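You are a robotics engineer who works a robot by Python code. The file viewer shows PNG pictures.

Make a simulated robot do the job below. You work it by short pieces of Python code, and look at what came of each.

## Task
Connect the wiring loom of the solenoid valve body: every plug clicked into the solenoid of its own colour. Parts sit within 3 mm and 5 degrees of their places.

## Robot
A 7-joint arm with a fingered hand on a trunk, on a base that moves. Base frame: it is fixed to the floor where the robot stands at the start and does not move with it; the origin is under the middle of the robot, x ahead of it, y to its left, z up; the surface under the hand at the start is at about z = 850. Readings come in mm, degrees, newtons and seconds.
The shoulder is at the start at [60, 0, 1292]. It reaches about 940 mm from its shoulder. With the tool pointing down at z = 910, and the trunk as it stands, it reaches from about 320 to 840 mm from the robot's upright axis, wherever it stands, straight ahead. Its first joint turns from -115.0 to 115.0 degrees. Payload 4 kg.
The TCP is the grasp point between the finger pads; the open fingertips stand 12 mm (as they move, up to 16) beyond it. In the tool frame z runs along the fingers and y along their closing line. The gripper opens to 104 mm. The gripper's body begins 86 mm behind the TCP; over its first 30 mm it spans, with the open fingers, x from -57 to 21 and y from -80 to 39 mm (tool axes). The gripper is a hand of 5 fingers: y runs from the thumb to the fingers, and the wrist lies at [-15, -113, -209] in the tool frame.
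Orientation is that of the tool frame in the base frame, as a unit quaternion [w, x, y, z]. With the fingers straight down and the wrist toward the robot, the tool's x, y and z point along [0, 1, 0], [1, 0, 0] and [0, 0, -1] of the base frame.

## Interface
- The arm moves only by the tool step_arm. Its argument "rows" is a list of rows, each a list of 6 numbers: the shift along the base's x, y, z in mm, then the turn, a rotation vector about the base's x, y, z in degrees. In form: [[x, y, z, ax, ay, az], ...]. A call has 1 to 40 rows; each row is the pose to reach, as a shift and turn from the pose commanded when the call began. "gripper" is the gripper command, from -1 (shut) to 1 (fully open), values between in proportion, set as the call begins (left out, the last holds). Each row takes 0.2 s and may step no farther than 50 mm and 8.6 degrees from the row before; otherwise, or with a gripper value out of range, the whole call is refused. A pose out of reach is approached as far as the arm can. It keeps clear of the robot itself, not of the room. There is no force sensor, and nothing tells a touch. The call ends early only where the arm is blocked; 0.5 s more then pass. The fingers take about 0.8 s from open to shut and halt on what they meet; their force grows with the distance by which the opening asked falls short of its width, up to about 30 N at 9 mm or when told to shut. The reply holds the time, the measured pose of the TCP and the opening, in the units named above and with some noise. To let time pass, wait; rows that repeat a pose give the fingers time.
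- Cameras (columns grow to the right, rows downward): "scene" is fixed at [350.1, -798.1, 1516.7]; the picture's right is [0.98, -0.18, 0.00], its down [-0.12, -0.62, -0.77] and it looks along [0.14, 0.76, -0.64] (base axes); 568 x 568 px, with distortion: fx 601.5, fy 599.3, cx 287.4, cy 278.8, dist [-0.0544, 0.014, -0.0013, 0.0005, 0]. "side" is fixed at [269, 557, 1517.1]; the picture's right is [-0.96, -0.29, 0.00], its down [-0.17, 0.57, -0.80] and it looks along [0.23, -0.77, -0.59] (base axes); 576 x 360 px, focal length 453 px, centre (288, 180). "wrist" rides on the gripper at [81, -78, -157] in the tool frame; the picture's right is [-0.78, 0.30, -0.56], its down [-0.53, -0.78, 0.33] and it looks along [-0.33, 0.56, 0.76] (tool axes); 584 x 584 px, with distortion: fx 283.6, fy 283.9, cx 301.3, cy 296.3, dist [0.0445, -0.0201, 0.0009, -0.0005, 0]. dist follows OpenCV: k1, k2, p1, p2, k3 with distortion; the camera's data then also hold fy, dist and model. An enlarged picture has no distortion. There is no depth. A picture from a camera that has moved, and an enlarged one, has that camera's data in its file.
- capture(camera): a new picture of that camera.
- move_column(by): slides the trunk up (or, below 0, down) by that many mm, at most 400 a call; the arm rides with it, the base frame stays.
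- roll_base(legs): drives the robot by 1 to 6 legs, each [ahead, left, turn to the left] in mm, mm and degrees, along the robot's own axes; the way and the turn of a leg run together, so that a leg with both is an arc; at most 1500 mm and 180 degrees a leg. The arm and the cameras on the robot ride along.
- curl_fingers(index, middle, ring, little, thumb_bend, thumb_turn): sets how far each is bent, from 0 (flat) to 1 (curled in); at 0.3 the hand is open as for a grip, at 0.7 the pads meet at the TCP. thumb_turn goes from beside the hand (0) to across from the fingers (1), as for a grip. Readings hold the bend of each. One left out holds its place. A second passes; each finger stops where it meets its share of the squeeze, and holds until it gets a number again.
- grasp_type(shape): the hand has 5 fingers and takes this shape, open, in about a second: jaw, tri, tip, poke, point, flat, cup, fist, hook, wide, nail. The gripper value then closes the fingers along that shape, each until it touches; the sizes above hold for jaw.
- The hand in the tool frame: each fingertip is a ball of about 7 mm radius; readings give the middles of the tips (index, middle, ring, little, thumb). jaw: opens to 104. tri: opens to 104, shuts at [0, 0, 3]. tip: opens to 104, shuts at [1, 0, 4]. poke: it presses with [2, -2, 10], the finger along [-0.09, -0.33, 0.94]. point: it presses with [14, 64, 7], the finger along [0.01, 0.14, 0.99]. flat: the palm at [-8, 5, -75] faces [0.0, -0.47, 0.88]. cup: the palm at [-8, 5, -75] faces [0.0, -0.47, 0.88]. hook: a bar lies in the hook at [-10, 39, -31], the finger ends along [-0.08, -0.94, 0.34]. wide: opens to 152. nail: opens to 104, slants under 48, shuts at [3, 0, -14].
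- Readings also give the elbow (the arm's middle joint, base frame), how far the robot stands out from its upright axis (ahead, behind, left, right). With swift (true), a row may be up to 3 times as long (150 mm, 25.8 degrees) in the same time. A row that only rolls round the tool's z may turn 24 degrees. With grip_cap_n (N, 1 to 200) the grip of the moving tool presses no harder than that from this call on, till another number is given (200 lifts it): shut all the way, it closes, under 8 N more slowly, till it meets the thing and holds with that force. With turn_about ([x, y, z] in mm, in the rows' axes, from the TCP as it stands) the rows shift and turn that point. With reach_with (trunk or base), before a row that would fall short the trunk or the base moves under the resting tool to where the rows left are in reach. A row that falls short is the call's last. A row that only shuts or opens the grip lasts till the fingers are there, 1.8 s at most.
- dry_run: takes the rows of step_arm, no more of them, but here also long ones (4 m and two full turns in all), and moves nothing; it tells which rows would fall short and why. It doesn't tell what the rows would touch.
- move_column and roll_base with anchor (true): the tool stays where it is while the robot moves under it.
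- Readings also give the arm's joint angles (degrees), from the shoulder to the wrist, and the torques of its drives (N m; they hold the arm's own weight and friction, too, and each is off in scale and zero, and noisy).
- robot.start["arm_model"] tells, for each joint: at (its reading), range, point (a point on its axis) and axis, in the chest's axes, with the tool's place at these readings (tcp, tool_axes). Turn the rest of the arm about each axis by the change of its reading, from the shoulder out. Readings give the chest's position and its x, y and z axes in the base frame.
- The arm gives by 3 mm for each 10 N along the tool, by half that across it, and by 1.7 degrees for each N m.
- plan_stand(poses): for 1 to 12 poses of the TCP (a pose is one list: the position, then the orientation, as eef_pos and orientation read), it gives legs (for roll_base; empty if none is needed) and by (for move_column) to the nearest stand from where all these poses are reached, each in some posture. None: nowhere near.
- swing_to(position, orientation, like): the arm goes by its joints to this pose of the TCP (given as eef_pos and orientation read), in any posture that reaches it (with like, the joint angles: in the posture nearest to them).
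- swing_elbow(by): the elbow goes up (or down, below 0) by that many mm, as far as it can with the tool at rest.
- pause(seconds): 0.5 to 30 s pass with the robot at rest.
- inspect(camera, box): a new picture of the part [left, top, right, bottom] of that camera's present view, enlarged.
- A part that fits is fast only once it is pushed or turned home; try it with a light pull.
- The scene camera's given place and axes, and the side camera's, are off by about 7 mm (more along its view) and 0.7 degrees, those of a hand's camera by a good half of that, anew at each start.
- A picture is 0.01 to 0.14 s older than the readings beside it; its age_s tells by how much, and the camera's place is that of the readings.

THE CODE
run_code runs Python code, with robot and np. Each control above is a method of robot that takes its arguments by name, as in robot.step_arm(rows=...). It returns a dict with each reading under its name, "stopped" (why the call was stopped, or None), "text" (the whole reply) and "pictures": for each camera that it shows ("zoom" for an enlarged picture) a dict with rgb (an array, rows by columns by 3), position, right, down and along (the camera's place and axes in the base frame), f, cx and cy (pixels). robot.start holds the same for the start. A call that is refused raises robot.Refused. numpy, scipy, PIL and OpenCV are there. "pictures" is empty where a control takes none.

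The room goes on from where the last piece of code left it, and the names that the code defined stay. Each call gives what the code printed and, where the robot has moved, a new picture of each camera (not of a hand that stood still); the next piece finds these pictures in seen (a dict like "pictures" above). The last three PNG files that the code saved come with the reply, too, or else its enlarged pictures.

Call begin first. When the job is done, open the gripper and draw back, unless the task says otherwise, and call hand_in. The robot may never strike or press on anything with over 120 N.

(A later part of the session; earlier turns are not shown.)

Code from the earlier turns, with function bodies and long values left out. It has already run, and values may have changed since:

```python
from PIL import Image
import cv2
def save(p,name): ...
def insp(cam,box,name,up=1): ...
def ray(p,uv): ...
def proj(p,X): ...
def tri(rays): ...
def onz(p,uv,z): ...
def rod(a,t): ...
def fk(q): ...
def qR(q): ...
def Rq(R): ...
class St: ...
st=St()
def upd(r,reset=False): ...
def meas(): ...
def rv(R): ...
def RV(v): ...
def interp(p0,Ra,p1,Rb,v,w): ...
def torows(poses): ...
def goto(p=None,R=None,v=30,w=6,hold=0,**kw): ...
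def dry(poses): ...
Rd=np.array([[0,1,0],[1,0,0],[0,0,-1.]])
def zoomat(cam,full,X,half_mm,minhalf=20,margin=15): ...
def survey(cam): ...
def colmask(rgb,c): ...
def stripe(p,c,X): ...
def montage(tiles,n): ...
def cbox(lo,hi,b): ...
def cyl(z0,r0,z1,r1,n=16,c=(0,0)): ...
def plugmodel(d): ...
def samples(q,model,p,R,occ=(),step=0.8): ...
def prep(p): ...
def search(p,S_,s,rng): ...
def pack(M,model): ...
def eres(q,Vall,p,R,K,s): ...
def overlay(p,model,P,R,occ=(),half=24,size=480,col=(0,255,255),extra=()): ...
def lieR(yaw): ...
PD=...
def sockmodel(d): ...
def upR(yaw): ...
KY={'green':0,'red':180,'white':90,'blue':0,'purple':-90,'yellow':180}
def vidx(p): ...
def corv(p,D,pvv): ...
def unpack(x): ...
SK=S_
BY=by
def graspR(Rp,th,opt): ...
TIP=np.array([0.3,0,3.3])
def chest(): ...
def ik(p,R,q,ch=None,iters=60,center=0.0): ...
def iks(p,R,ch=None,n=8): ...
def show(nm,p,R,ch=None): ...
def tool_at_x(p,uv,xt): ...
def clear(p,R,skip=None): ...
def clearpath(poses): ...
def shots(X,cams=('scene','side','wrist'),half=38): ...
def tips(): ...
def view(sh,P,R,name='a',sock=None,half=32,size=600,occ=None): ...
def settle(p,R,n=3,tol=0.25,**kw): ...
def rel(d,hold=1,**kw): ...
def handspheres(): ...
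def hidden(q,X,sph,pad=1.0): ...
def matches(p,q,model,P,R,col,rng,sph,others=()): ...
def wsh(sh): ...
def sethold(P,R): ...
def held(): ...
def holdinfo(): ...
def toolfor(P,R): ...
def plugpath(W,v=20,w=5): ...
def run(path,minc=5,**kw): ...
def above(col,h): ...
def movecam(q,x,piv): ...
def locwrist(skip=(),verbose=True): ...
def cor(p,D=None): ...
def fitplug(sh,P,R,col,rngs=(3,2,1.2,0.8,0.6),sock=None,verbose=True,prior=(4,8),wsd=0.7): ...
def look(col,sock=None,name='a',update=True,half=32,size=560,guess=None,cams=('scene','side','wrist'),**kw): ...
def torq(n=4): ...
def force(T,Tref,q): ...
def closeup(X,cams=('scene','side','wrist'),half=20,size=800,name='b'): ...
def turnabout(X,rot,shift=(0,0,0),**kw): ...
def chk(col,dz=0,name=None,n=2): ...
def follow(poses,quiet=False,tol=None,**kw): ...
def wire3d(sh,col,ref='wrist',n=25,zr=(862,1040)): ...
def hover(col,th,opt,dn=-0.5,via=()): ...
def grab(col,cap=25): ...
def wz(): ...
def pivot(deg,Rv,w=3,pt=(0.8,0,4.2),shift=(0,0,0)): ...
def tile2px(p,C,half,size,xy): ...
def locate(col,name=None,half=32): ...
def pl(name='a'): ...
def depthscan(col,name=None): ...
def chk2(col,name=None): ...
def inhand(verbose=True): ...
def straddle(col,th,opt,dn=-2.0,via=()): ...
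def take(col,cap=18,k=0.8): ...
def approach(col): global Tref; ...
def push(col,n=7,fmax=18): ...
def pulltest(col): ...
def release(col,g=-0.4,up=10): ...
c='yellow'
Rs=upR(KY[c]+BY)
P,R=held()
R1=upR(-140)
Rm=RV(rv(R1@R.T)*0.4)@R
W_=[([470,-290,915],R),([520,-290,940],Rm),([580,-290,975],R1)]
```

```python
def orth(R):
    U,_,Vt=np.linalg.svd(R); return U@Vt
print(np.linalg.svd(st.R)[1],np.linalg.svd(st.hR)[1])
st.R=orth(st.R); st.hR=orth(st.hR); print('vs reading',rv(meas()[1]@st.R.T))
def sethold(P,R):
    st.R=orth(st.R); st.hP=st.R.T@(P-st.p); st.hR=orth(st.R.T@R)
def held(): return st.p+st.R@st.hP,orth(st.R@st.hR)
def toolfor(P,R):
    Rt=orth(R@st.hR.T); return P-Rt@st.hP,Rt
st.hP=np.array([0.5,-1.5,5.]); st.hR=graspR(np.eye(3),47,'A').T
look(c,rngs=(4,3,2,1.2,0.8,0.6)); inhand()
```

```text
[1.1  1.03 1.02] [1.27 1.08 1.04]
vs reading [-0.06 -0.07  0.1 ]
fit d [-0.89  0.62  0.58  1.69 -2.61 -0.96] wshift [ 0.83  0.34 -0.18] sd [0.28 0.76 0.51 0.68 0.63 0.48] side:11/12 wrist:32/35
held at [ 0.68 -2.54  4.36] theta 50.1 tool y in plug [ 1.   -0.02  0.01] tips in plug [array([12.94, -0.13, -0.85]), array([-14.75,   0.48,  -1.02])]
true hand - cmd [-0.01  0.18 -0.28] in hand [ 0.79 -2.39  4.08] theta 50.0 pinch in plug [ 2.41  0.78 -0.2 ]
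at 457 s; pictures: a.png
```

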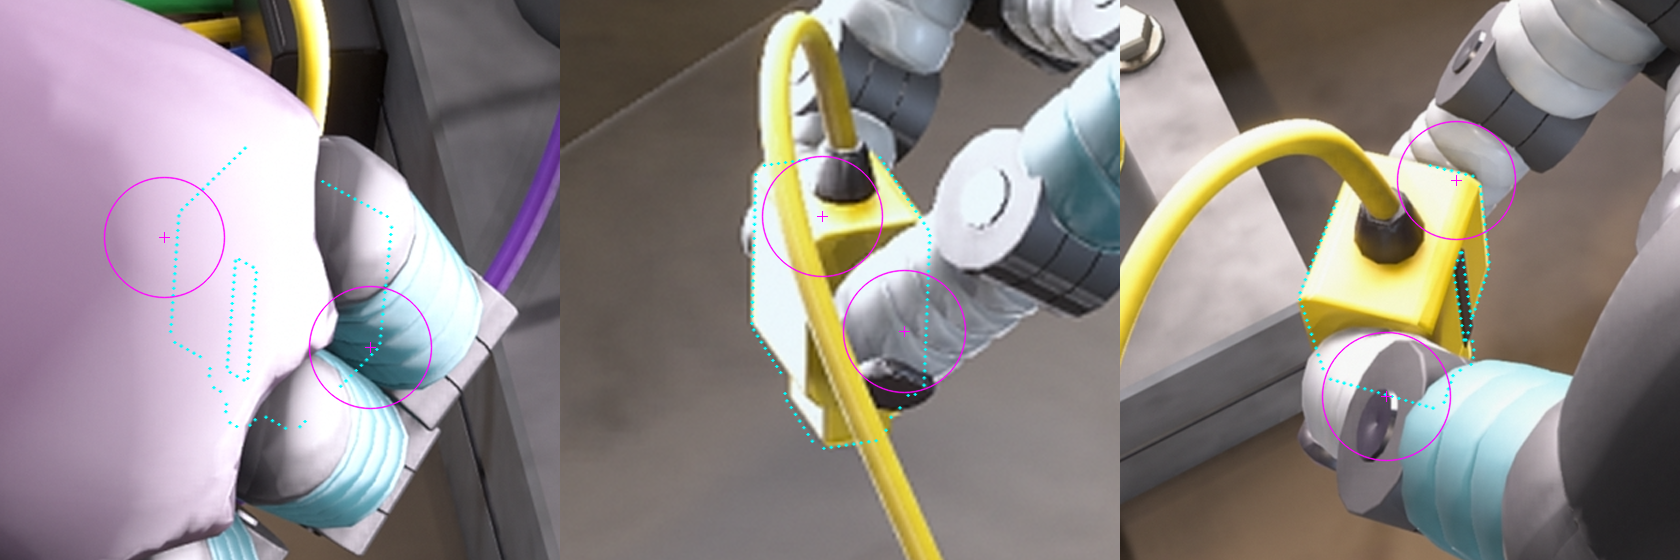

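```python
_cm=colmask
def colmask(rgb,c):
    m=_cm(rgb,c)
    if c=='yellow': m=m|(rgb.min(2)>228)
    return m
W_=[([625,-285,1005],Rs),(above(c,35)[0]+[-5,-5,0],Rs),above(c,18)]
run(plugpath(W_,v=8,w=3)); upd(robot.pause(seconds=2)); look(c,sock=c,rngs=(4,3,2,1.2,0.8,0.6),half=44); inhand()
```

```text
{'table': (111.6, 'lPIP'), 'wall': (129.8, 'iDIP'), 'body': (87.1, 'lPIP'), 'sock': (17.8, 'tIP')}
at [657.1, -269.2, 990.9] err [-1.65 -2.88  0.78] [-0.17 -0.01  0.09] q [-15.8, 75.1, -47.6, 88.0, 39.1, -2.5, 83.1] w 11.1
wrist loc [ 1.37 -0.41  1.04  0.02 -0.12 -0.01] sd [0.21 0.18 0.33] blue:61/63 purple:68/73
fit d [ 0.18 -1.28  0.73  1.7   1.62  5.06] wshift [-0.06 -0.22 -0.01] sd [0.05 0.09 0.07 0.41 0.21 0.35] scene:29/29 side:14/21 wrist:37/49
held at [ 1.42 -1.3   4.02] theta 48.3 tool y in plug [ 1.    0.07 -0.02] tips in plug [array([11.23,  1.43,  0.32]), array([-15.7 ,   0.72,  -0.1 ])]
NOSE in socket frame (lat,key,depth) [  0.79   0.26 -18.75] rot [-1.86 -1.44 -5.06]
true hand - cmd [ 0.7  -2.02  1.58] in hand [-0.33 -3.21  4.61] theta 48.2 pinch in plug [ 3.15  0.56 -1.4 ]
at 466 s; pictures: scene, wrist, side, a.png
```

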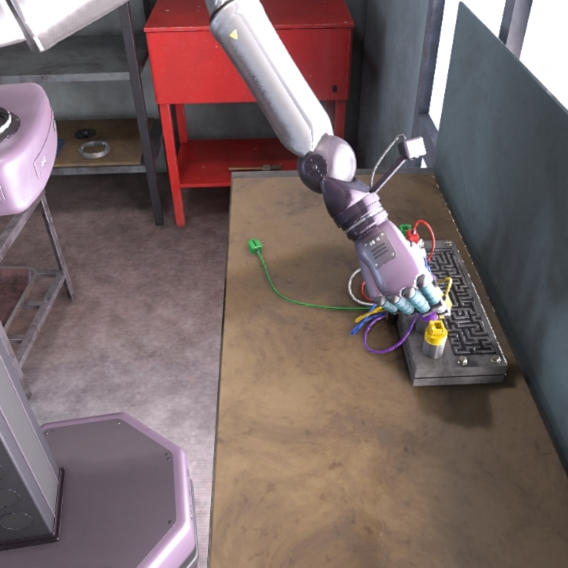

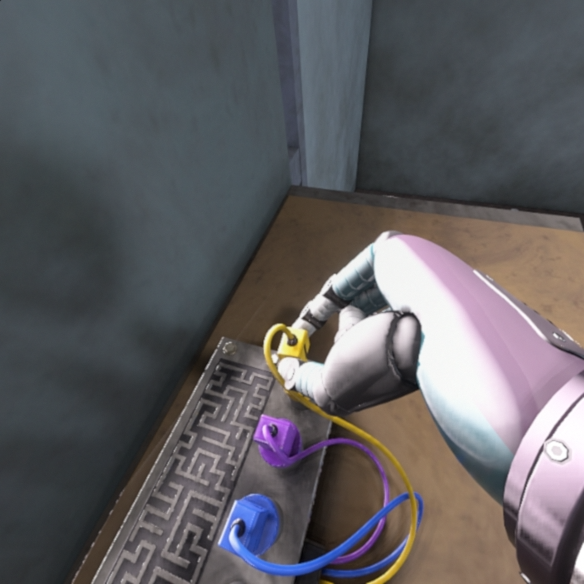

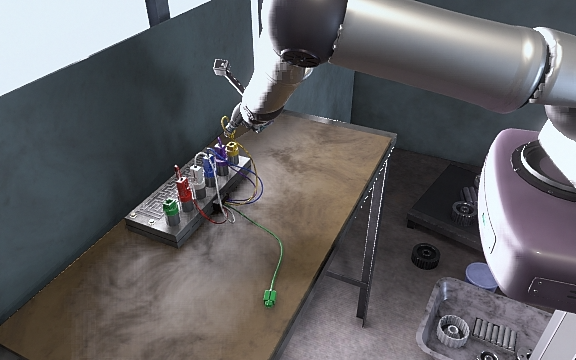

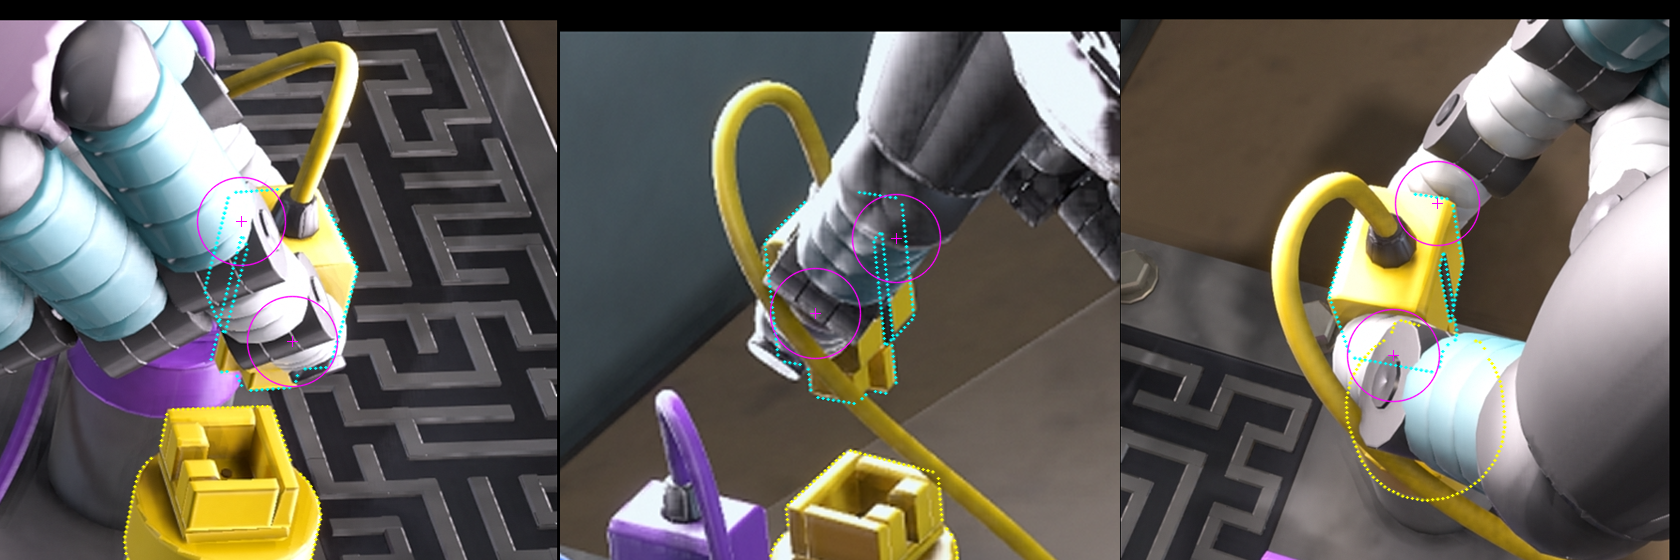

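```python
run(plugpath([above(c,10)],v=5,w=2),minc=-3); upd(robot.pause(seconds=1)); look(c,sock=c,name=None)
approach(c); inhand(); sh=closeup(SK[c]+[0,0,8],half=24,size=600)
```

```text
{'table': (113.2, 'lPIP'), 'wall': (131.0, 'iDIP'), 'body': (77.1, 'lPIP'), 'sock': (7.3, 'tIP')}
at [658.3, -265.0, 981.5] err [-0.16 -0.36  0.2 ] [ 0.12  0.17 -0.  ] q [-22.3, 83.8, -56.4, 86.2, 46.6, 3.6, 90.4] w 9.5
wrist loc [ 1.82 -0.42 -0.36 -0.11 -0.13 -0.04] sd [0.17 0.15 0.28] blue:67/68 purple:60/65
fit d [ 0.24  0.07 -1.24 -1.1   0.18 -0.85] wshift [ 0.27 -0.03 -0.11] sd [0.07 0.13 0.16 0.66 0.24 0.39] scene:24/26 side:7/16 wrist:34/42
held at [ 0.75 -1.44  5.08] theta 48.3 tool y in plug [1.   0.06 0.  ] tips in plug [array([11.37,  1.48, -0.69]), array([-15.55,   1.18,  -1.64])]
NOSE in socket frame (lat,key,depth) [ 0.26 -0.22 -8.77] rot [-0.01  1.11  0.85]
{'table': (107.1, 'lPIP'), 'wall': (133.1, 'iDIP'), 'body': (71.2, 'lPIP'), 'sock': (3.4, 'tIP')}
at [657.8, -266.7, 975.9] err [-0.43 -1.87  0.39] [-0.05  0.08 -0.11] q [-20.5, 82.5, -53.8, 86.2, 45.7, 1.5, 88.9] w 9.5
wrist loc [ 1.77 -0.2  -0.56 -0.1  -0.11 -0.03] sd [0.16 0.14 0.35] blue:59/63 purple:59/65
fit d [ 0.26 -0.27 -0.05 -4.1   0.41 -0.02] wshift [ 0.4  -0.07 -0.15] sd [0.08 0.13 0.15 0.7  0.3  0.44] scene:22/28 side:10/12 wrist:35/37
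held at [ 0.95 -1.23  5.32] theta 48.5 tool y in plug [1.   0.06 0.07] tips in plug [array([11.17,  1.77,  0.05]), array([-15.62,   1.47,  -2.82])]
NOSE in socket frame (lat,key,depth) [ 1.57 -0.36 -3.  ] rot [0.21 4.11 0.02]
true hand - cmd [ 1.02 -1.57  0.54] in hand [-0.41 -2.58  4.84] theta 48.4 pinch in plug [ 2.65  0.57 -1.37]
at 477 s; pictures: scene, wrist, side, a.png, b.png
```

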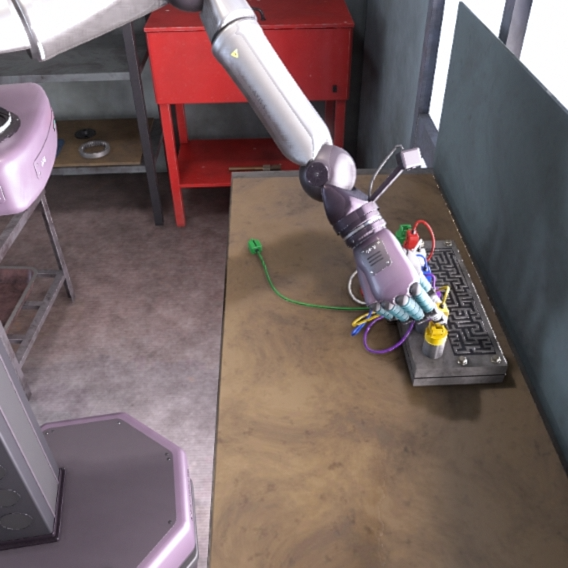

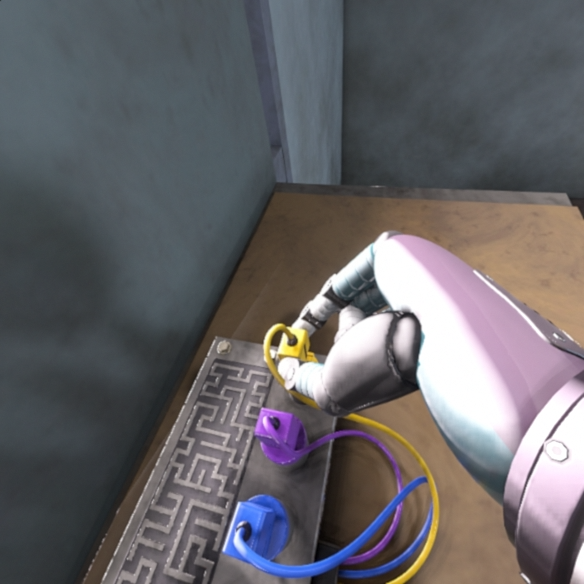

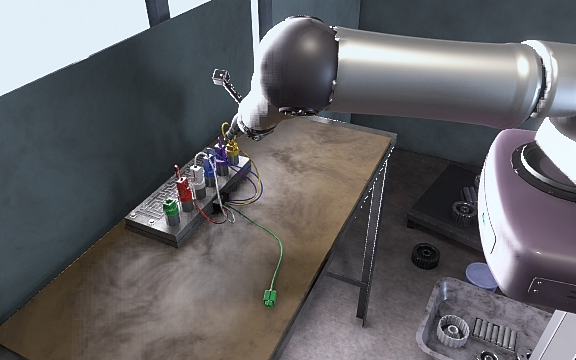

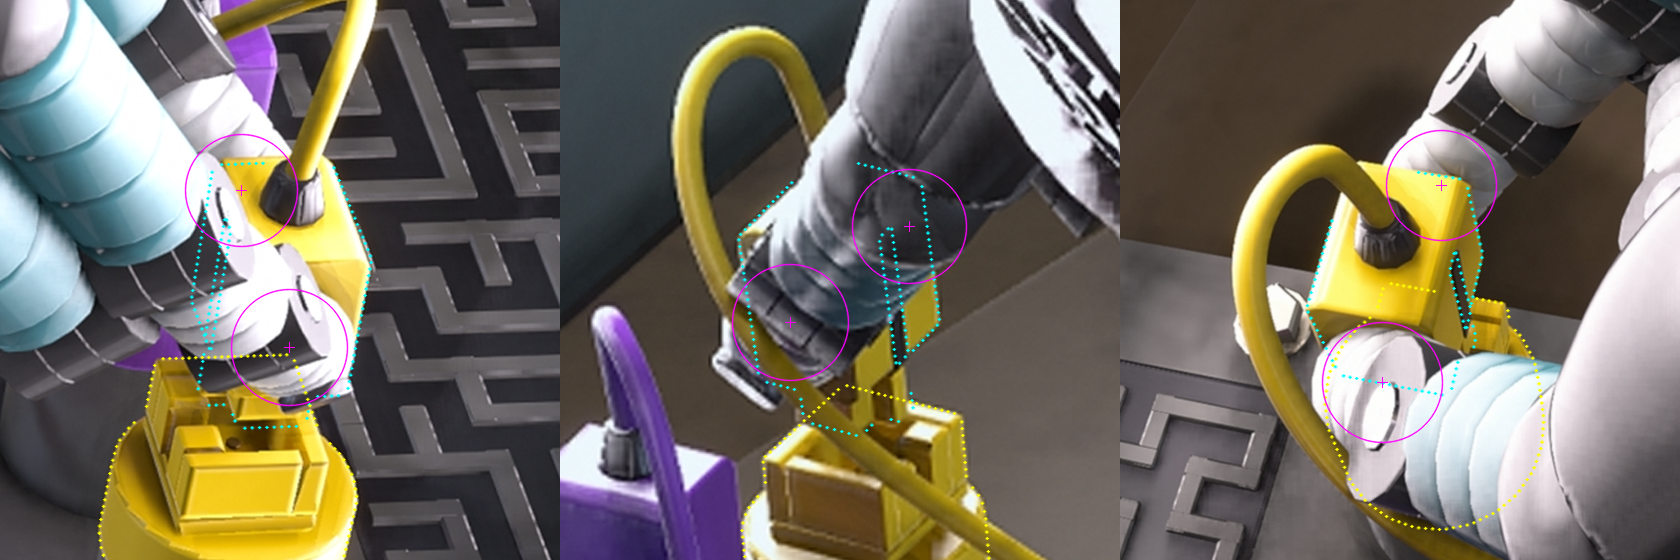

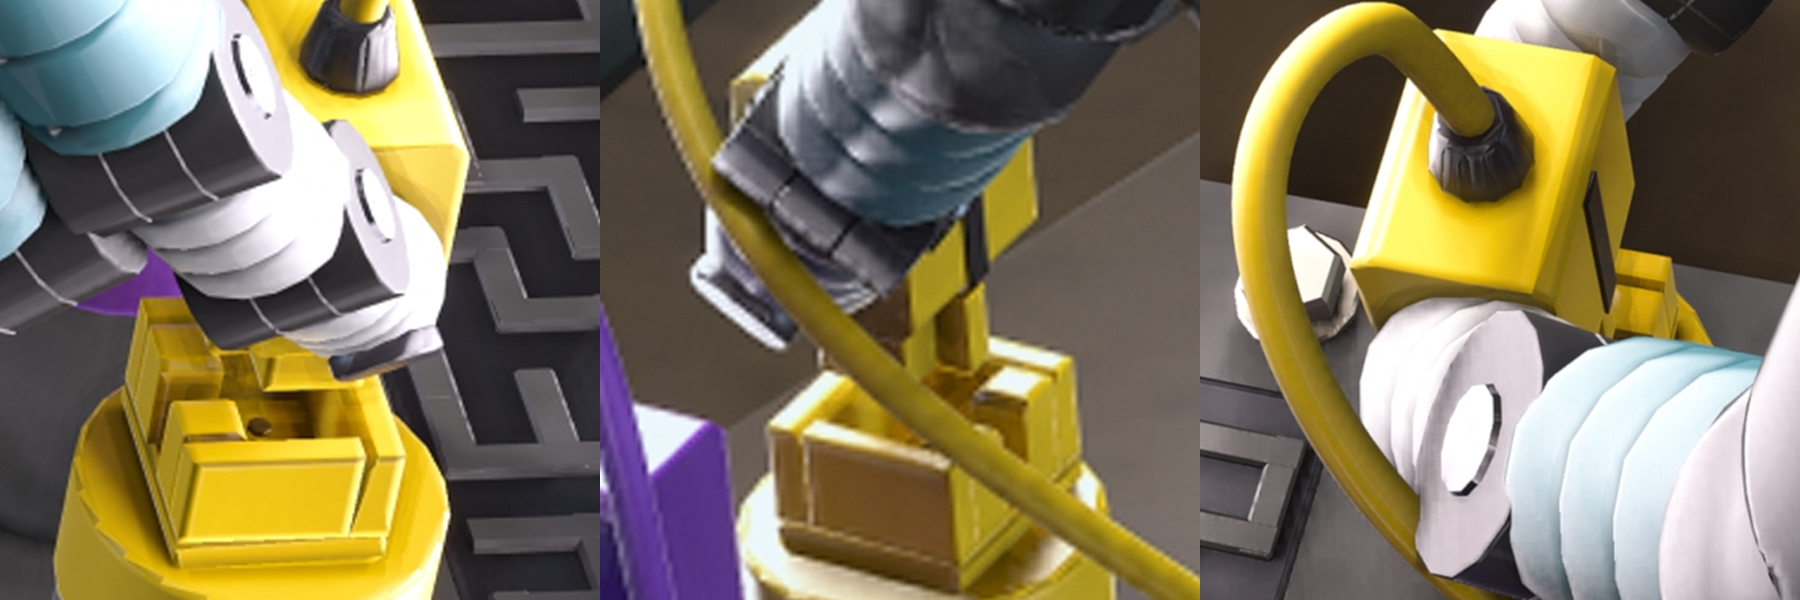

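```python
def wireframe(sh,P,R,C,half=18,size=800,name='b',cams=('scene','side')):
    T=[]; hw,hh,hl,nw,nlo,nhi,nl,rw,rh,rl=PD[:10]
    L=[[(-nw,nlo,nl-.7),(nw,nlo,nl-.7),(nw,nhi,nl-.7),(rw,nhi,nl-.7),(rw,rh,nl-.7),(-rw,rh,nl-.7),(-rw,nhi,nl-.7),(-nw,nhi,nl-.7)],[(-hw,-hh,hl-.3),(hw,-hh,hl-.3),(hw,hh,hl-.3),(-hw,hh,hl-.3)],[(-hw,-hh,-hl+.3),(hw,-hh,-hl+.3),(hw,hh,-hl+.3),(-hw,hh,-hl+.3)]]
    for cam in cams:
        p=sh[cam]; im=overlay(p,None,C,None,half=half,size=size); q=cor(p); s=q['f']/((C-q['position'])@q['along']); k=size/2/half/s
        for l in L:
            cv2.polylines(im,[np.int32(((proj(q,np.array(l)@R.T+P)-proj(q,C))*k+size/2-.5)*16)],True,(0,120,255),1,cv2.LINE_AA,4)
        T.append(im)
    Image.fromarray(np.hstack(T)).save(name+'.png')
wireframe(sh,*above(c,3),SK[c]+[0,0,12],half=22)
```

```text
at 477 s; pictures: b.png
```

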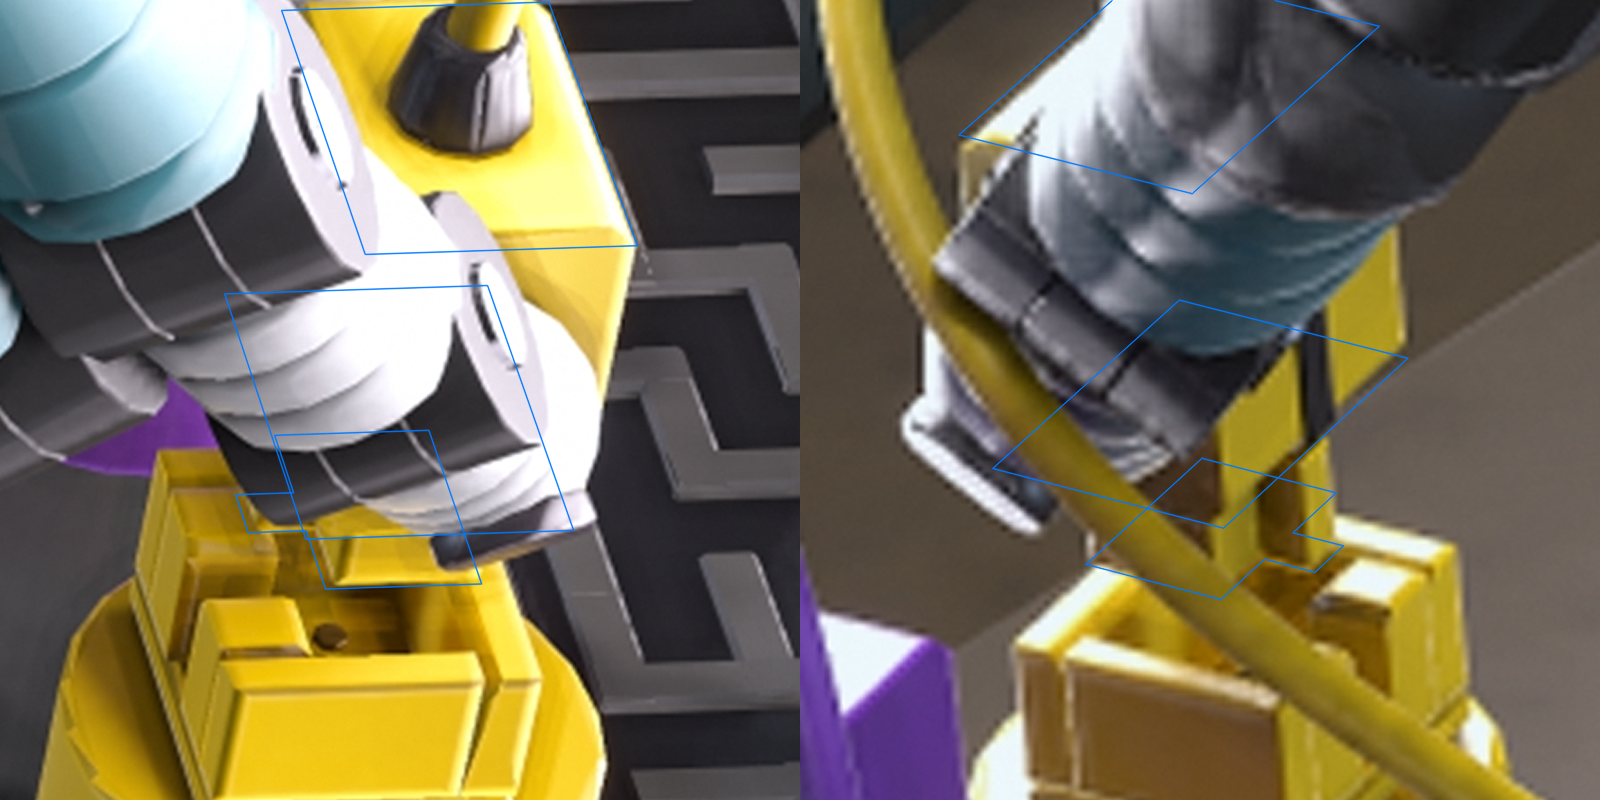

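```python
sethold(above(c,3.4)[0]-Rs[:,1]*0.3,Rs); st.tol=16
follow(plugpath([above(c,-3.5)],v=2)); chk2(c)
goto(st.p+[0,0,-2.5],v=1.5,hold=1,quiet=True); chk2(c)
sh=shots(SK[c]+[0,0,10],half=28); wireframe(sh,*above(c,-2.5),SK[c]+[0,0,10],half=24)
```

```text
at [655.7, -265.8, 970.8] err [-2.23 -1.01  2.19] [-0.21 -0.05 -0.05] q [-20.4, 83.2, -53.5, 85.9, 46.0, 1.0, 89.1] w 9.5
F(lat,key,down) [-0.28 -1.04 -4.  ]   yellow nose [ 0.54 -0.06  2.19] rot [-0.07  0.3   0.86] inliers 45
F(lat,key,down) [-0.18 -0.42 -6.17]   yellow nose [ 0.93 -0.05  2.52] rot [-1.19  0.53  1.53] inliers 59
at 483 s; pictures: scene, wrist, side, b.png
```

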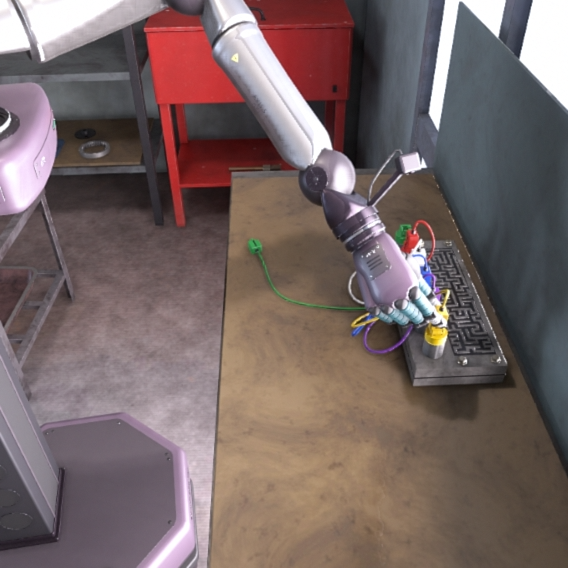

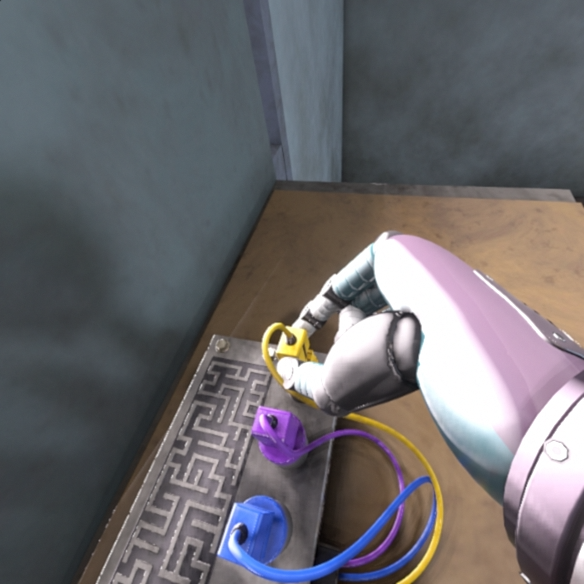

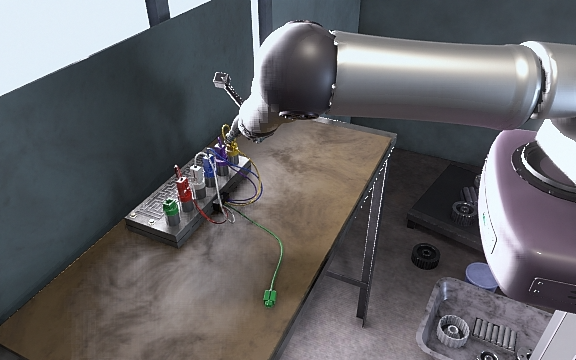

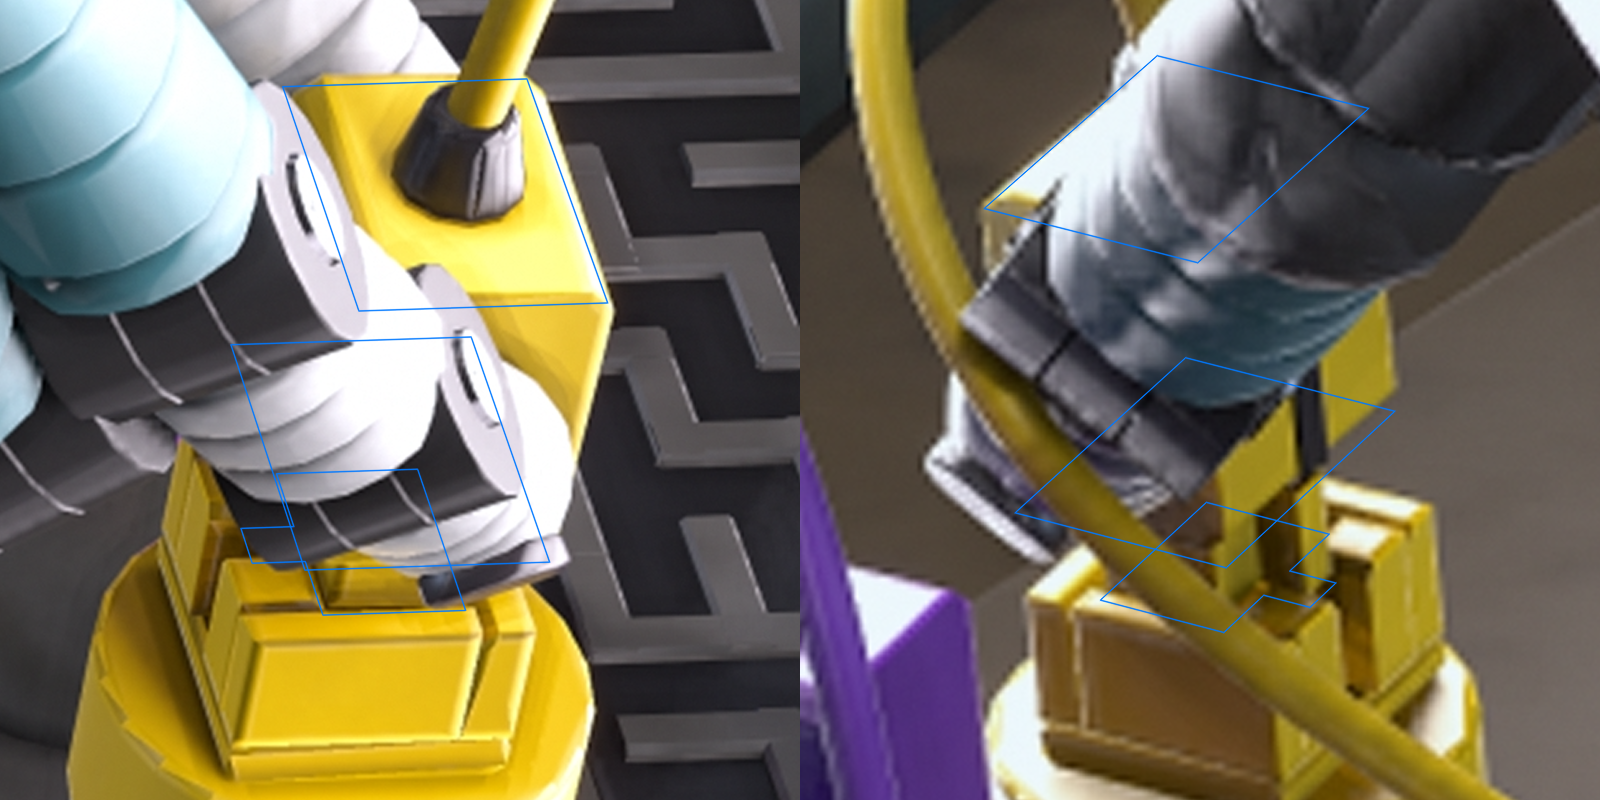

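```python
push(c,7); sh=shots(SK[c]+[0,0,10],half=28); wireframe(sh,*above(c,-7.8),SK[c]+[0,0,10],half=24)
```

```text
F(lat,key,down) [-0.11 -0.4  -7.12]   yellow nose [ 0.77 -0.41  3.05] rot [-1.32 -0.46  1.74] inliers 63
F(lat,key,down) [  0.59   0.02 -10.14]   yellow nose [ 0.56 -0.26  3.82] rot [-1.42 -0.46  1.8 ] inliers 73
F(lat,key,down) [  1.23  -0.75 -11.84]   yellow nose [ 0.39 -0.24  4.38] rot [-1.61 -0.67  1.6 ] inliers 75
F(lat,key,down) [ 1.31  0.05 -9.54]   yellow nose [ 0.18 -0.3   8.45] rot [-0.37 -1.37  1.79] inliers 62
F(lat,key,down) [  0.01  -0.55 -12.4 ]   yellow nose [ 0.34 -0.29  8.66] rot [ 0.05 -0.78  1.94] inliers 67
F(lat,key,down) [  1.04   0.25 -14.35]   yellow nose [ 0.49 -0.27  8.72] rot [-0.14 -0.37  2.18] inliers 67
at 494 s; pictures: scene, wrist, side, b.png
```

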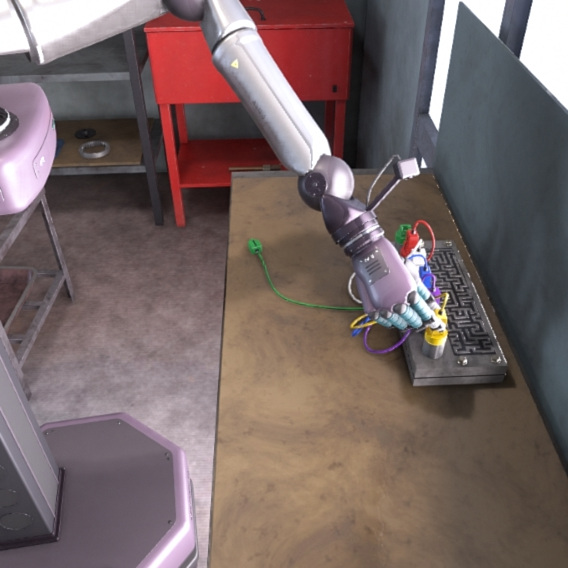

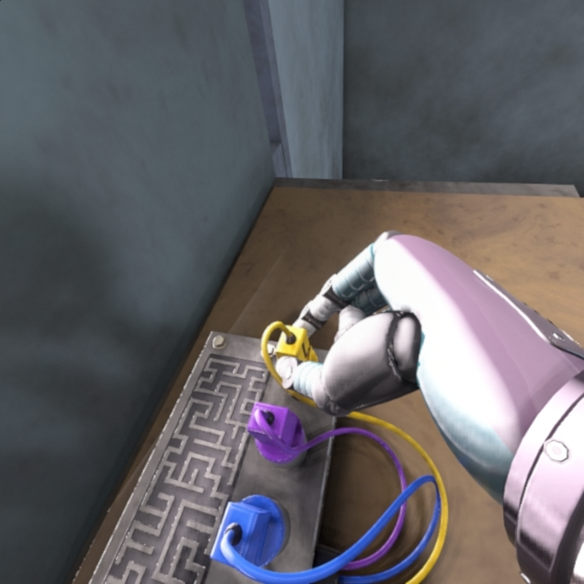

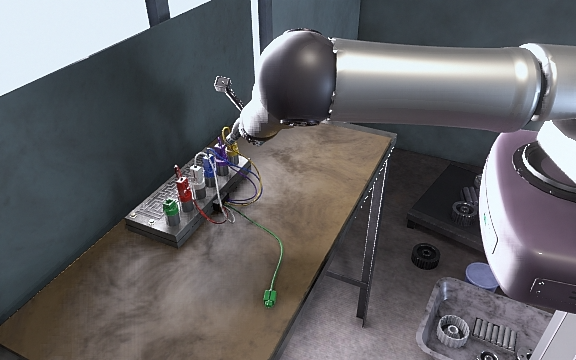

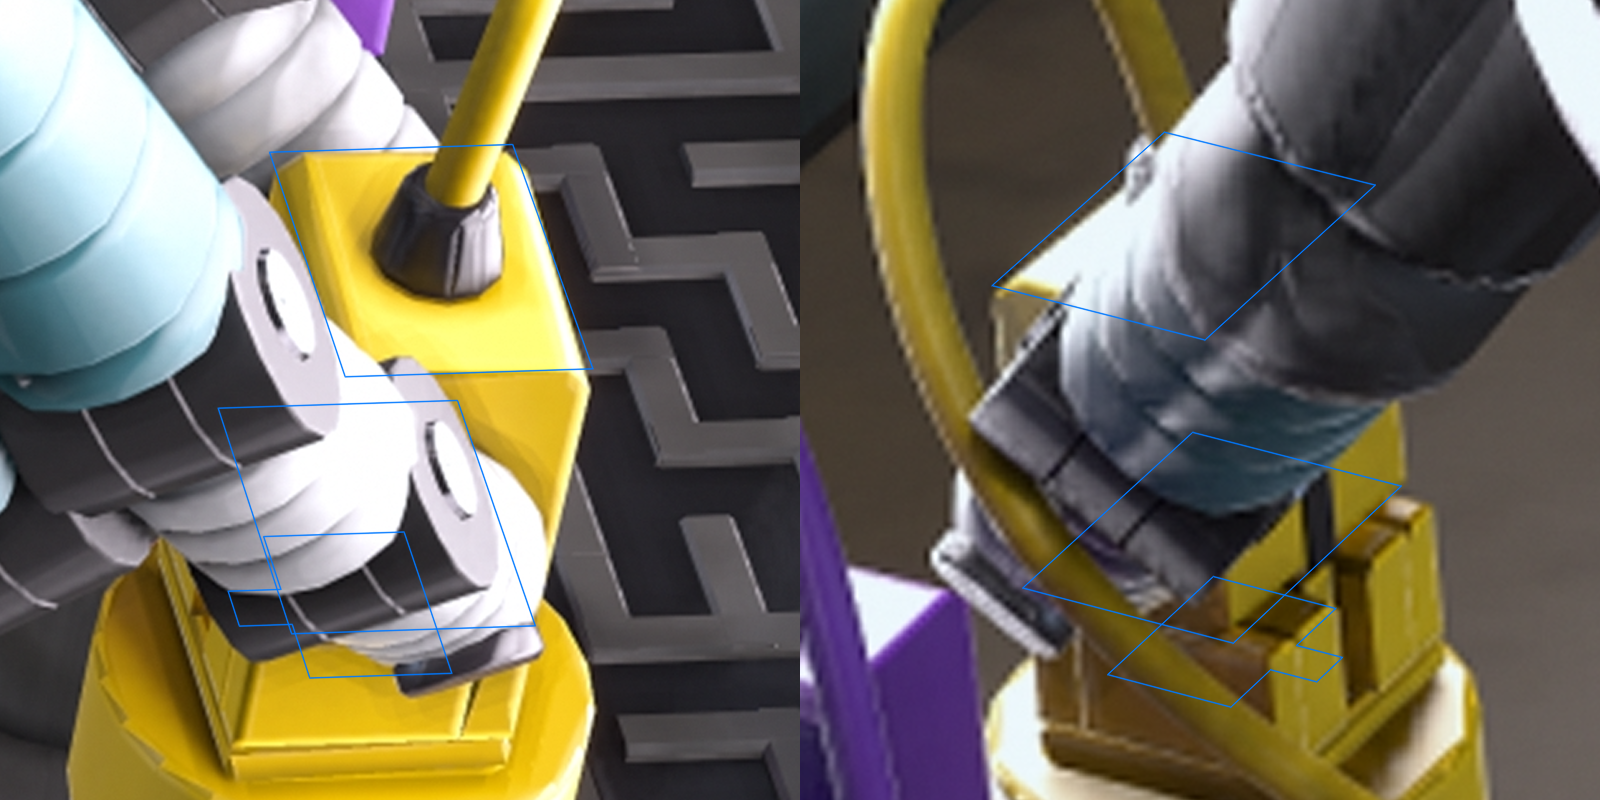

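```python
pulltest(c); goto(st.p+[0,0,-1.1],hold=1); release(c,g=-0.5,up=6)
c='green'; locate(c)
for hd in (-150,-135):
    for th in (0,20):
        R=graspR(lieR(hd),th,'B'); p=np.array([415,-205,871])-R@TIP; show(f'place {hd} {th}',p,R); print(clear(p,R))
    R=graspR(lieR(hd),50,'A'); p=np.array([415,-205,871])-R@TIP; show(f'repick {hd}',p,R); print(clear(p,R))
R=graspR(upR(KY[c]+BY),108,'A'); p=SK[c]+[0,0,8]-R@TIP; show('ins',p,R); print(clear(p,R))
```

```text
F(lat,key,down) [-0.87  0.29 -8.26]   yellow nose [ 0.25 -0.33  8.48] rot [ 0.14 -1.13  1.82] inliers 62
F(lat,key,down) [-0.23 -1.34  1.62]   yellow nose [ 0.24 -0.5   8.48] rot [ 0.77 -0.88  1.62] inliers 50
F(lat,key,down) [-1.94  0.82  4.44]   yellow nose [ 1.45 -0.1   8.79] rot [0.43 2.   2.14] inliers 49
F(lat,key,down) [-0.78 -0.14 -2.3 ]   yellow nose [ 0.51 -0.27  8.63] rot [ 0.7  -0.07  1.35] inliers 49
at [657.5, -266.9, 963.6] err [-0.01 -2.42  2.87] [-0.22 -0.16 -0.04] q [-20.3, 84.3, -53.5, 85.3, 46.6, 0.9, 89.4] w 9.2
at [610.1, -258.6, 1059.2] err [-1.56 -1.57  1.43] [-0.09  0.08  0.  ] q [-22.8, 65.4, -52.5, 101.0, 40.2, -2.3, 82.2] w 26.9
   yellow nose [0.42 0.35 7.66] rot [-0.47  0.86  1.67] inliers 153
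fit d [ 0.05  0.06 -0.02  0.1  -0.32  0.31] wshift [0. 0. 0.] sd [0.02 0.05 0.04 0.21 0.16 0.13] scene:99/126 side:108/139
green at [454.9   73.68 869.75] 100.2
place -150 0 
    m40 [  67.   89.   53.   76.  -44.   75. -130.] elbow [ 200. -320. 1285.] wrist [ 485. -296. 1083.]
    m33 [ 71.  97.  64.  76. 123. -82.  56.] elbow [ 173. -328. 1239.] wrist [ 485. -296. 1083.]
    m29 [   7.   85.  -46.   76. -117.  -86.  -10.] elbow [ 407.  -40. 1309.] wrist [ 485. -296. 1083.]
{'table': (16.0, 'iDIP'), 'wall': (247.2, 'wrist'), 'body': (151.6, 'fl1'), 'sock': (141.6, 'wrist')}
place -150 20 
    m32 [  49.   86.   37.   65.  -33.   83. -123.] elbow [ 292. -261. 1305.] wrist [ 547. -260. 1065.]
    m21 [   1.   93.  -54.   65. -121.  -94.   10.] elbow [ 410.   -3. 1261.] wrist [ 547. -260. 1065.]
{'table': (16.2, 'iDIP'), 'wall': (191.1, 'wrist'), 'body': (111.8, 'fl1'), 'sock': (78.6, 'wrist')}
repick -150 
    m64 [-25.  87. -37.  88. -21.  41.  73.] elbow [ 377.  149. 1298.] wrist [ 491.  -30. 1019.]
    m44 [-44. 111. -67.  88.  44.  47.  30.] elbow [ 296.  228. 1154.] wrist [ 491.  -30. 1019.]
    m43 [ 13.  78.  11.  88.  99. -72. -77.] elbow [ 394.  -76. 1353.] wrist [ 491.  -30. 1019.]
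{'table': (7.0, 'iDIP'), 'wall': (261.2, 'cam'), 'body': (81.8, 'cam'), 'sock': (117.3, 'cam')}
place -135 0 
    m33 [  63.   90.   55.   74.  -50.   82. -138.] elbow [ 218. -312. 1279.] wrist [ 506. -274. 1083.]
    m28 [ 67.  96.  63.  74. 121. -87.  45.] elbow [ 198. -319. 1245.] wrist [ 506. -274. 1083.]
    m26 [   1.   89.  -53.   74. -117.  -89.  -21.] elbow [ 411.   -4. 1284.] wrist [ 506. -274. 1083.]
{'table': (16.0, 'iDIP'), 'wall': (229.6, 'wrist'), 'body': (144.2, 'fl1'), 'sock': (122.3, 'wrist')}
place -135 20 
    m30 [  46.   85.   38.   67.  -41.   85. -130.] elbow [ 305. -249. 1307.] wrist [ 557. -224. 1065.]
    m22 [  -6.   96.  -60.   67. -122.  -93.   -2.] elbow [ 407.   39. 1242.] wrist [ 557. -224. 1065.]
    m21 [ 54.  95.  57.  67. 120. -94.  58.] elbow [ 266. -281. 1252.] wrist [ 557. -224. 1065.]
{'table': (16.2, 'iDIP'), 'wall': (187.0, 'wrist'), 'body': (111.7, 'fl1'), 'sock': (76.7, 'wrist')}
repick -135 
    m55 [-33.  89. -40.  97. -31.  26.  81.] elbow [ 354.  191. 1287.] wrist [ 443.  -17. 1019.]
    m55 [  4.  76.   1.  97. -89.  60. 109.] elbow [ 399.  -21. 1367.] wrist [ 443.  -17. 1019.]
    m55 [ -4.  76.  -8.  97.  99. -52. -72.] elbow [ 400.   26. 1364.] wrist [ 443.  -17. 1019.]
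{'table': (7.0, 'iDIP'), 'wall': (303.3, 'iMCP'), 'body': (123.6, 'iMCP'), 'sock': (159.0, 'iMCP')}
ins 
    m61 [  39.   82.   53.   63.  -18.   40. -103.] elbow [ 332. -215. 1330.] wrist [ 630. -136. 1165.]
    m44 [ -9.  78. -45.  63. -82. -71.  34.] elbow [ 400.   53. 1350.] wrist [ 630. -136. 1165.]
{'table': (101.5, 'iDIP'), 'wall': (93.8, 'lPIP'), 'body': (63.8, 'iDIP'), 'sock': (-6.5, 'tIP')}
at 508 s; pictures: scene, wrist, side, b.png
```

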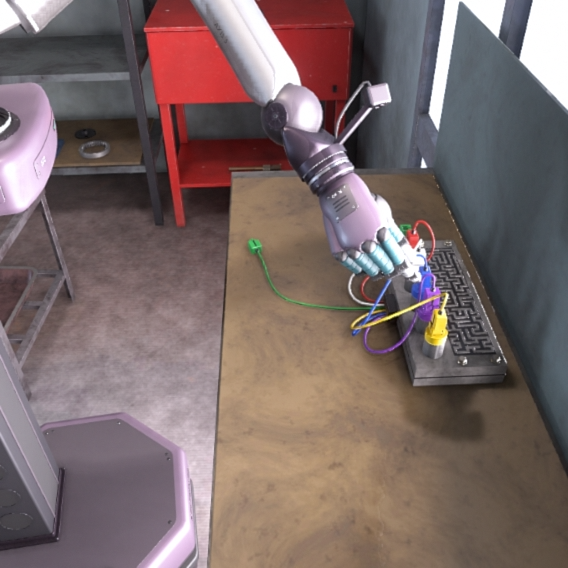

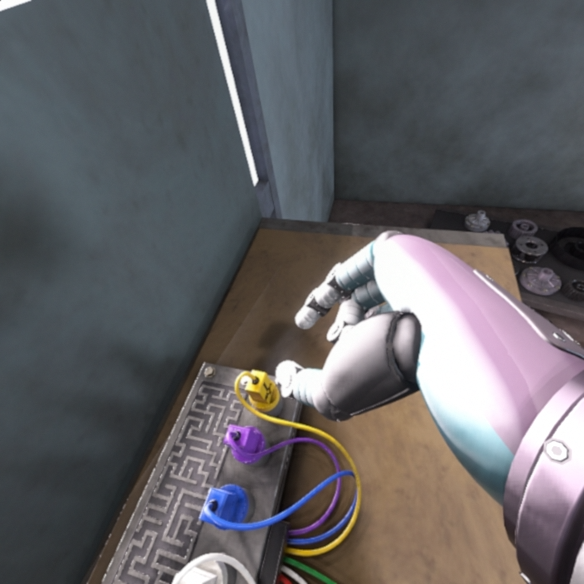

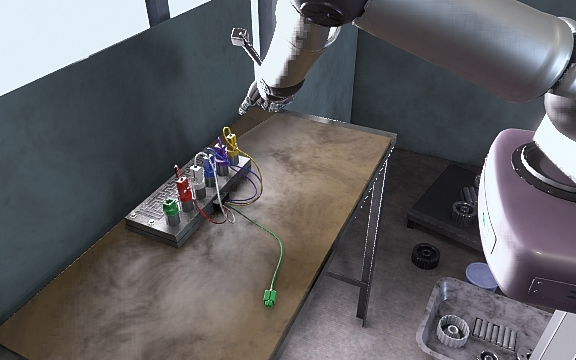

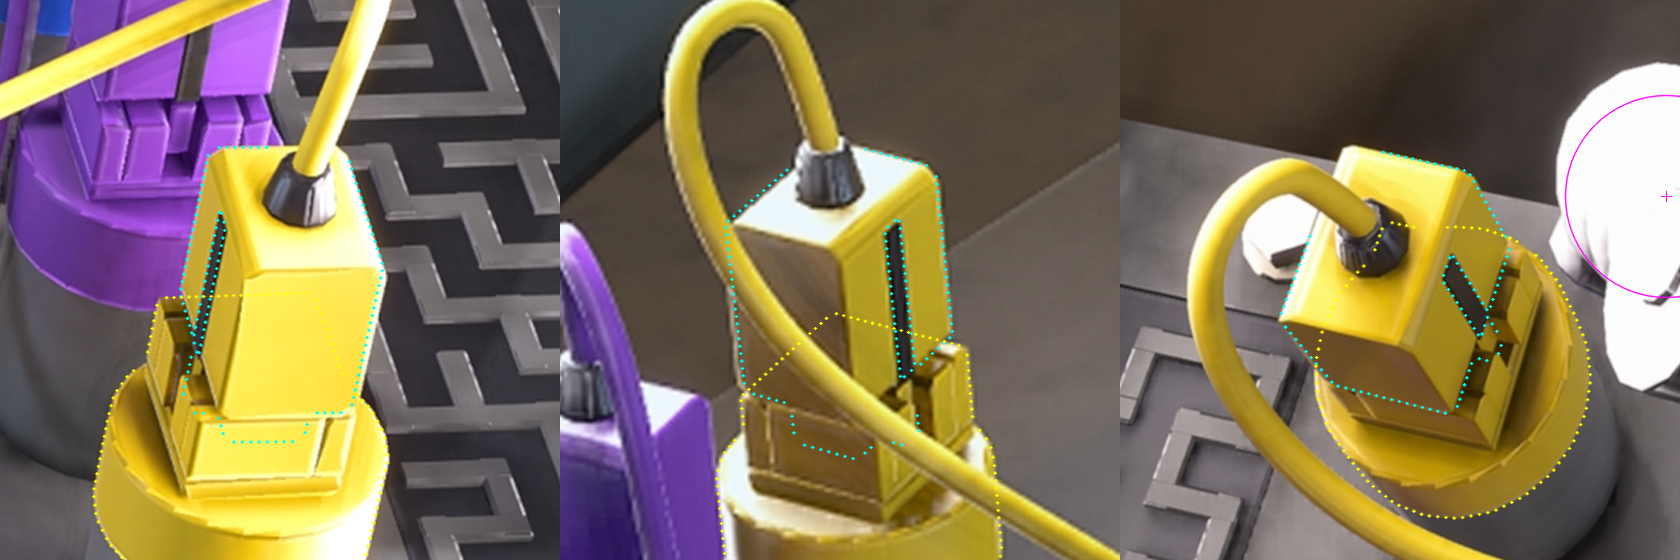

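```python
straddle(c,0,'B',dn=0.0,via=[([520,-120,1100],RV([0,0,-10])@Rd)])
```

```text
fit d [-0.    0.01 -0.02  0.13 -0.33  0.01] wshift [0. 0. 0.] sd [0.02 0.05 0.04 0.21 0.16 0.13] scene:99/126 side:107/139
green at [454.9   73.69 869.75] 100.2
{'table': (46.4, 'iDIP'), 'wall': (183.8, 'iDIP'), 'body': (164.1, 'mPIP'), 'sock': (99.4, 'iDIP')}
at [453.3, 72.4, 904.9] err [-1.65 -0.99  0.25] [0.24 0.1  0.06] q [-28.4, 61.5, -20.9, 123.9, -15.1, -42.0, 28.7] w 36.4
at grasp {'table': (16.4, 'iDIP'), 'wall': (335.7, 'lMCP'), 'body': (160.6, 'mPIP'), 'sock': (193.0, 'lMCP')}
at [452.8, 73.4, 877.1] err [-2.15  0.01  0.45] [0.15 0.18 0.06] q [-28.2, 66.9, -19.8, 121.0, -12.8, -44.3, 28.1] w 36.4
fit d [-0.02 -0.07  0.01 -0.25 -0.24 -0.02] wshift [ 0.18 -0.03 -1.76] sd [0.02 0.05 0.04 0.2  0.15 0.12] scene:94/112 side:108/119 wrist:115/118
green at [454.88  73.63 869.75] 100.1
true hand - cmd [-0.57  0.1  -0.49] in hand [0.03 0.53 6.4 ] theta 0.3 pinch in plug [0.51 3.   0.25]
at 518 s; pictures: scene, wrist, side, a.png
```

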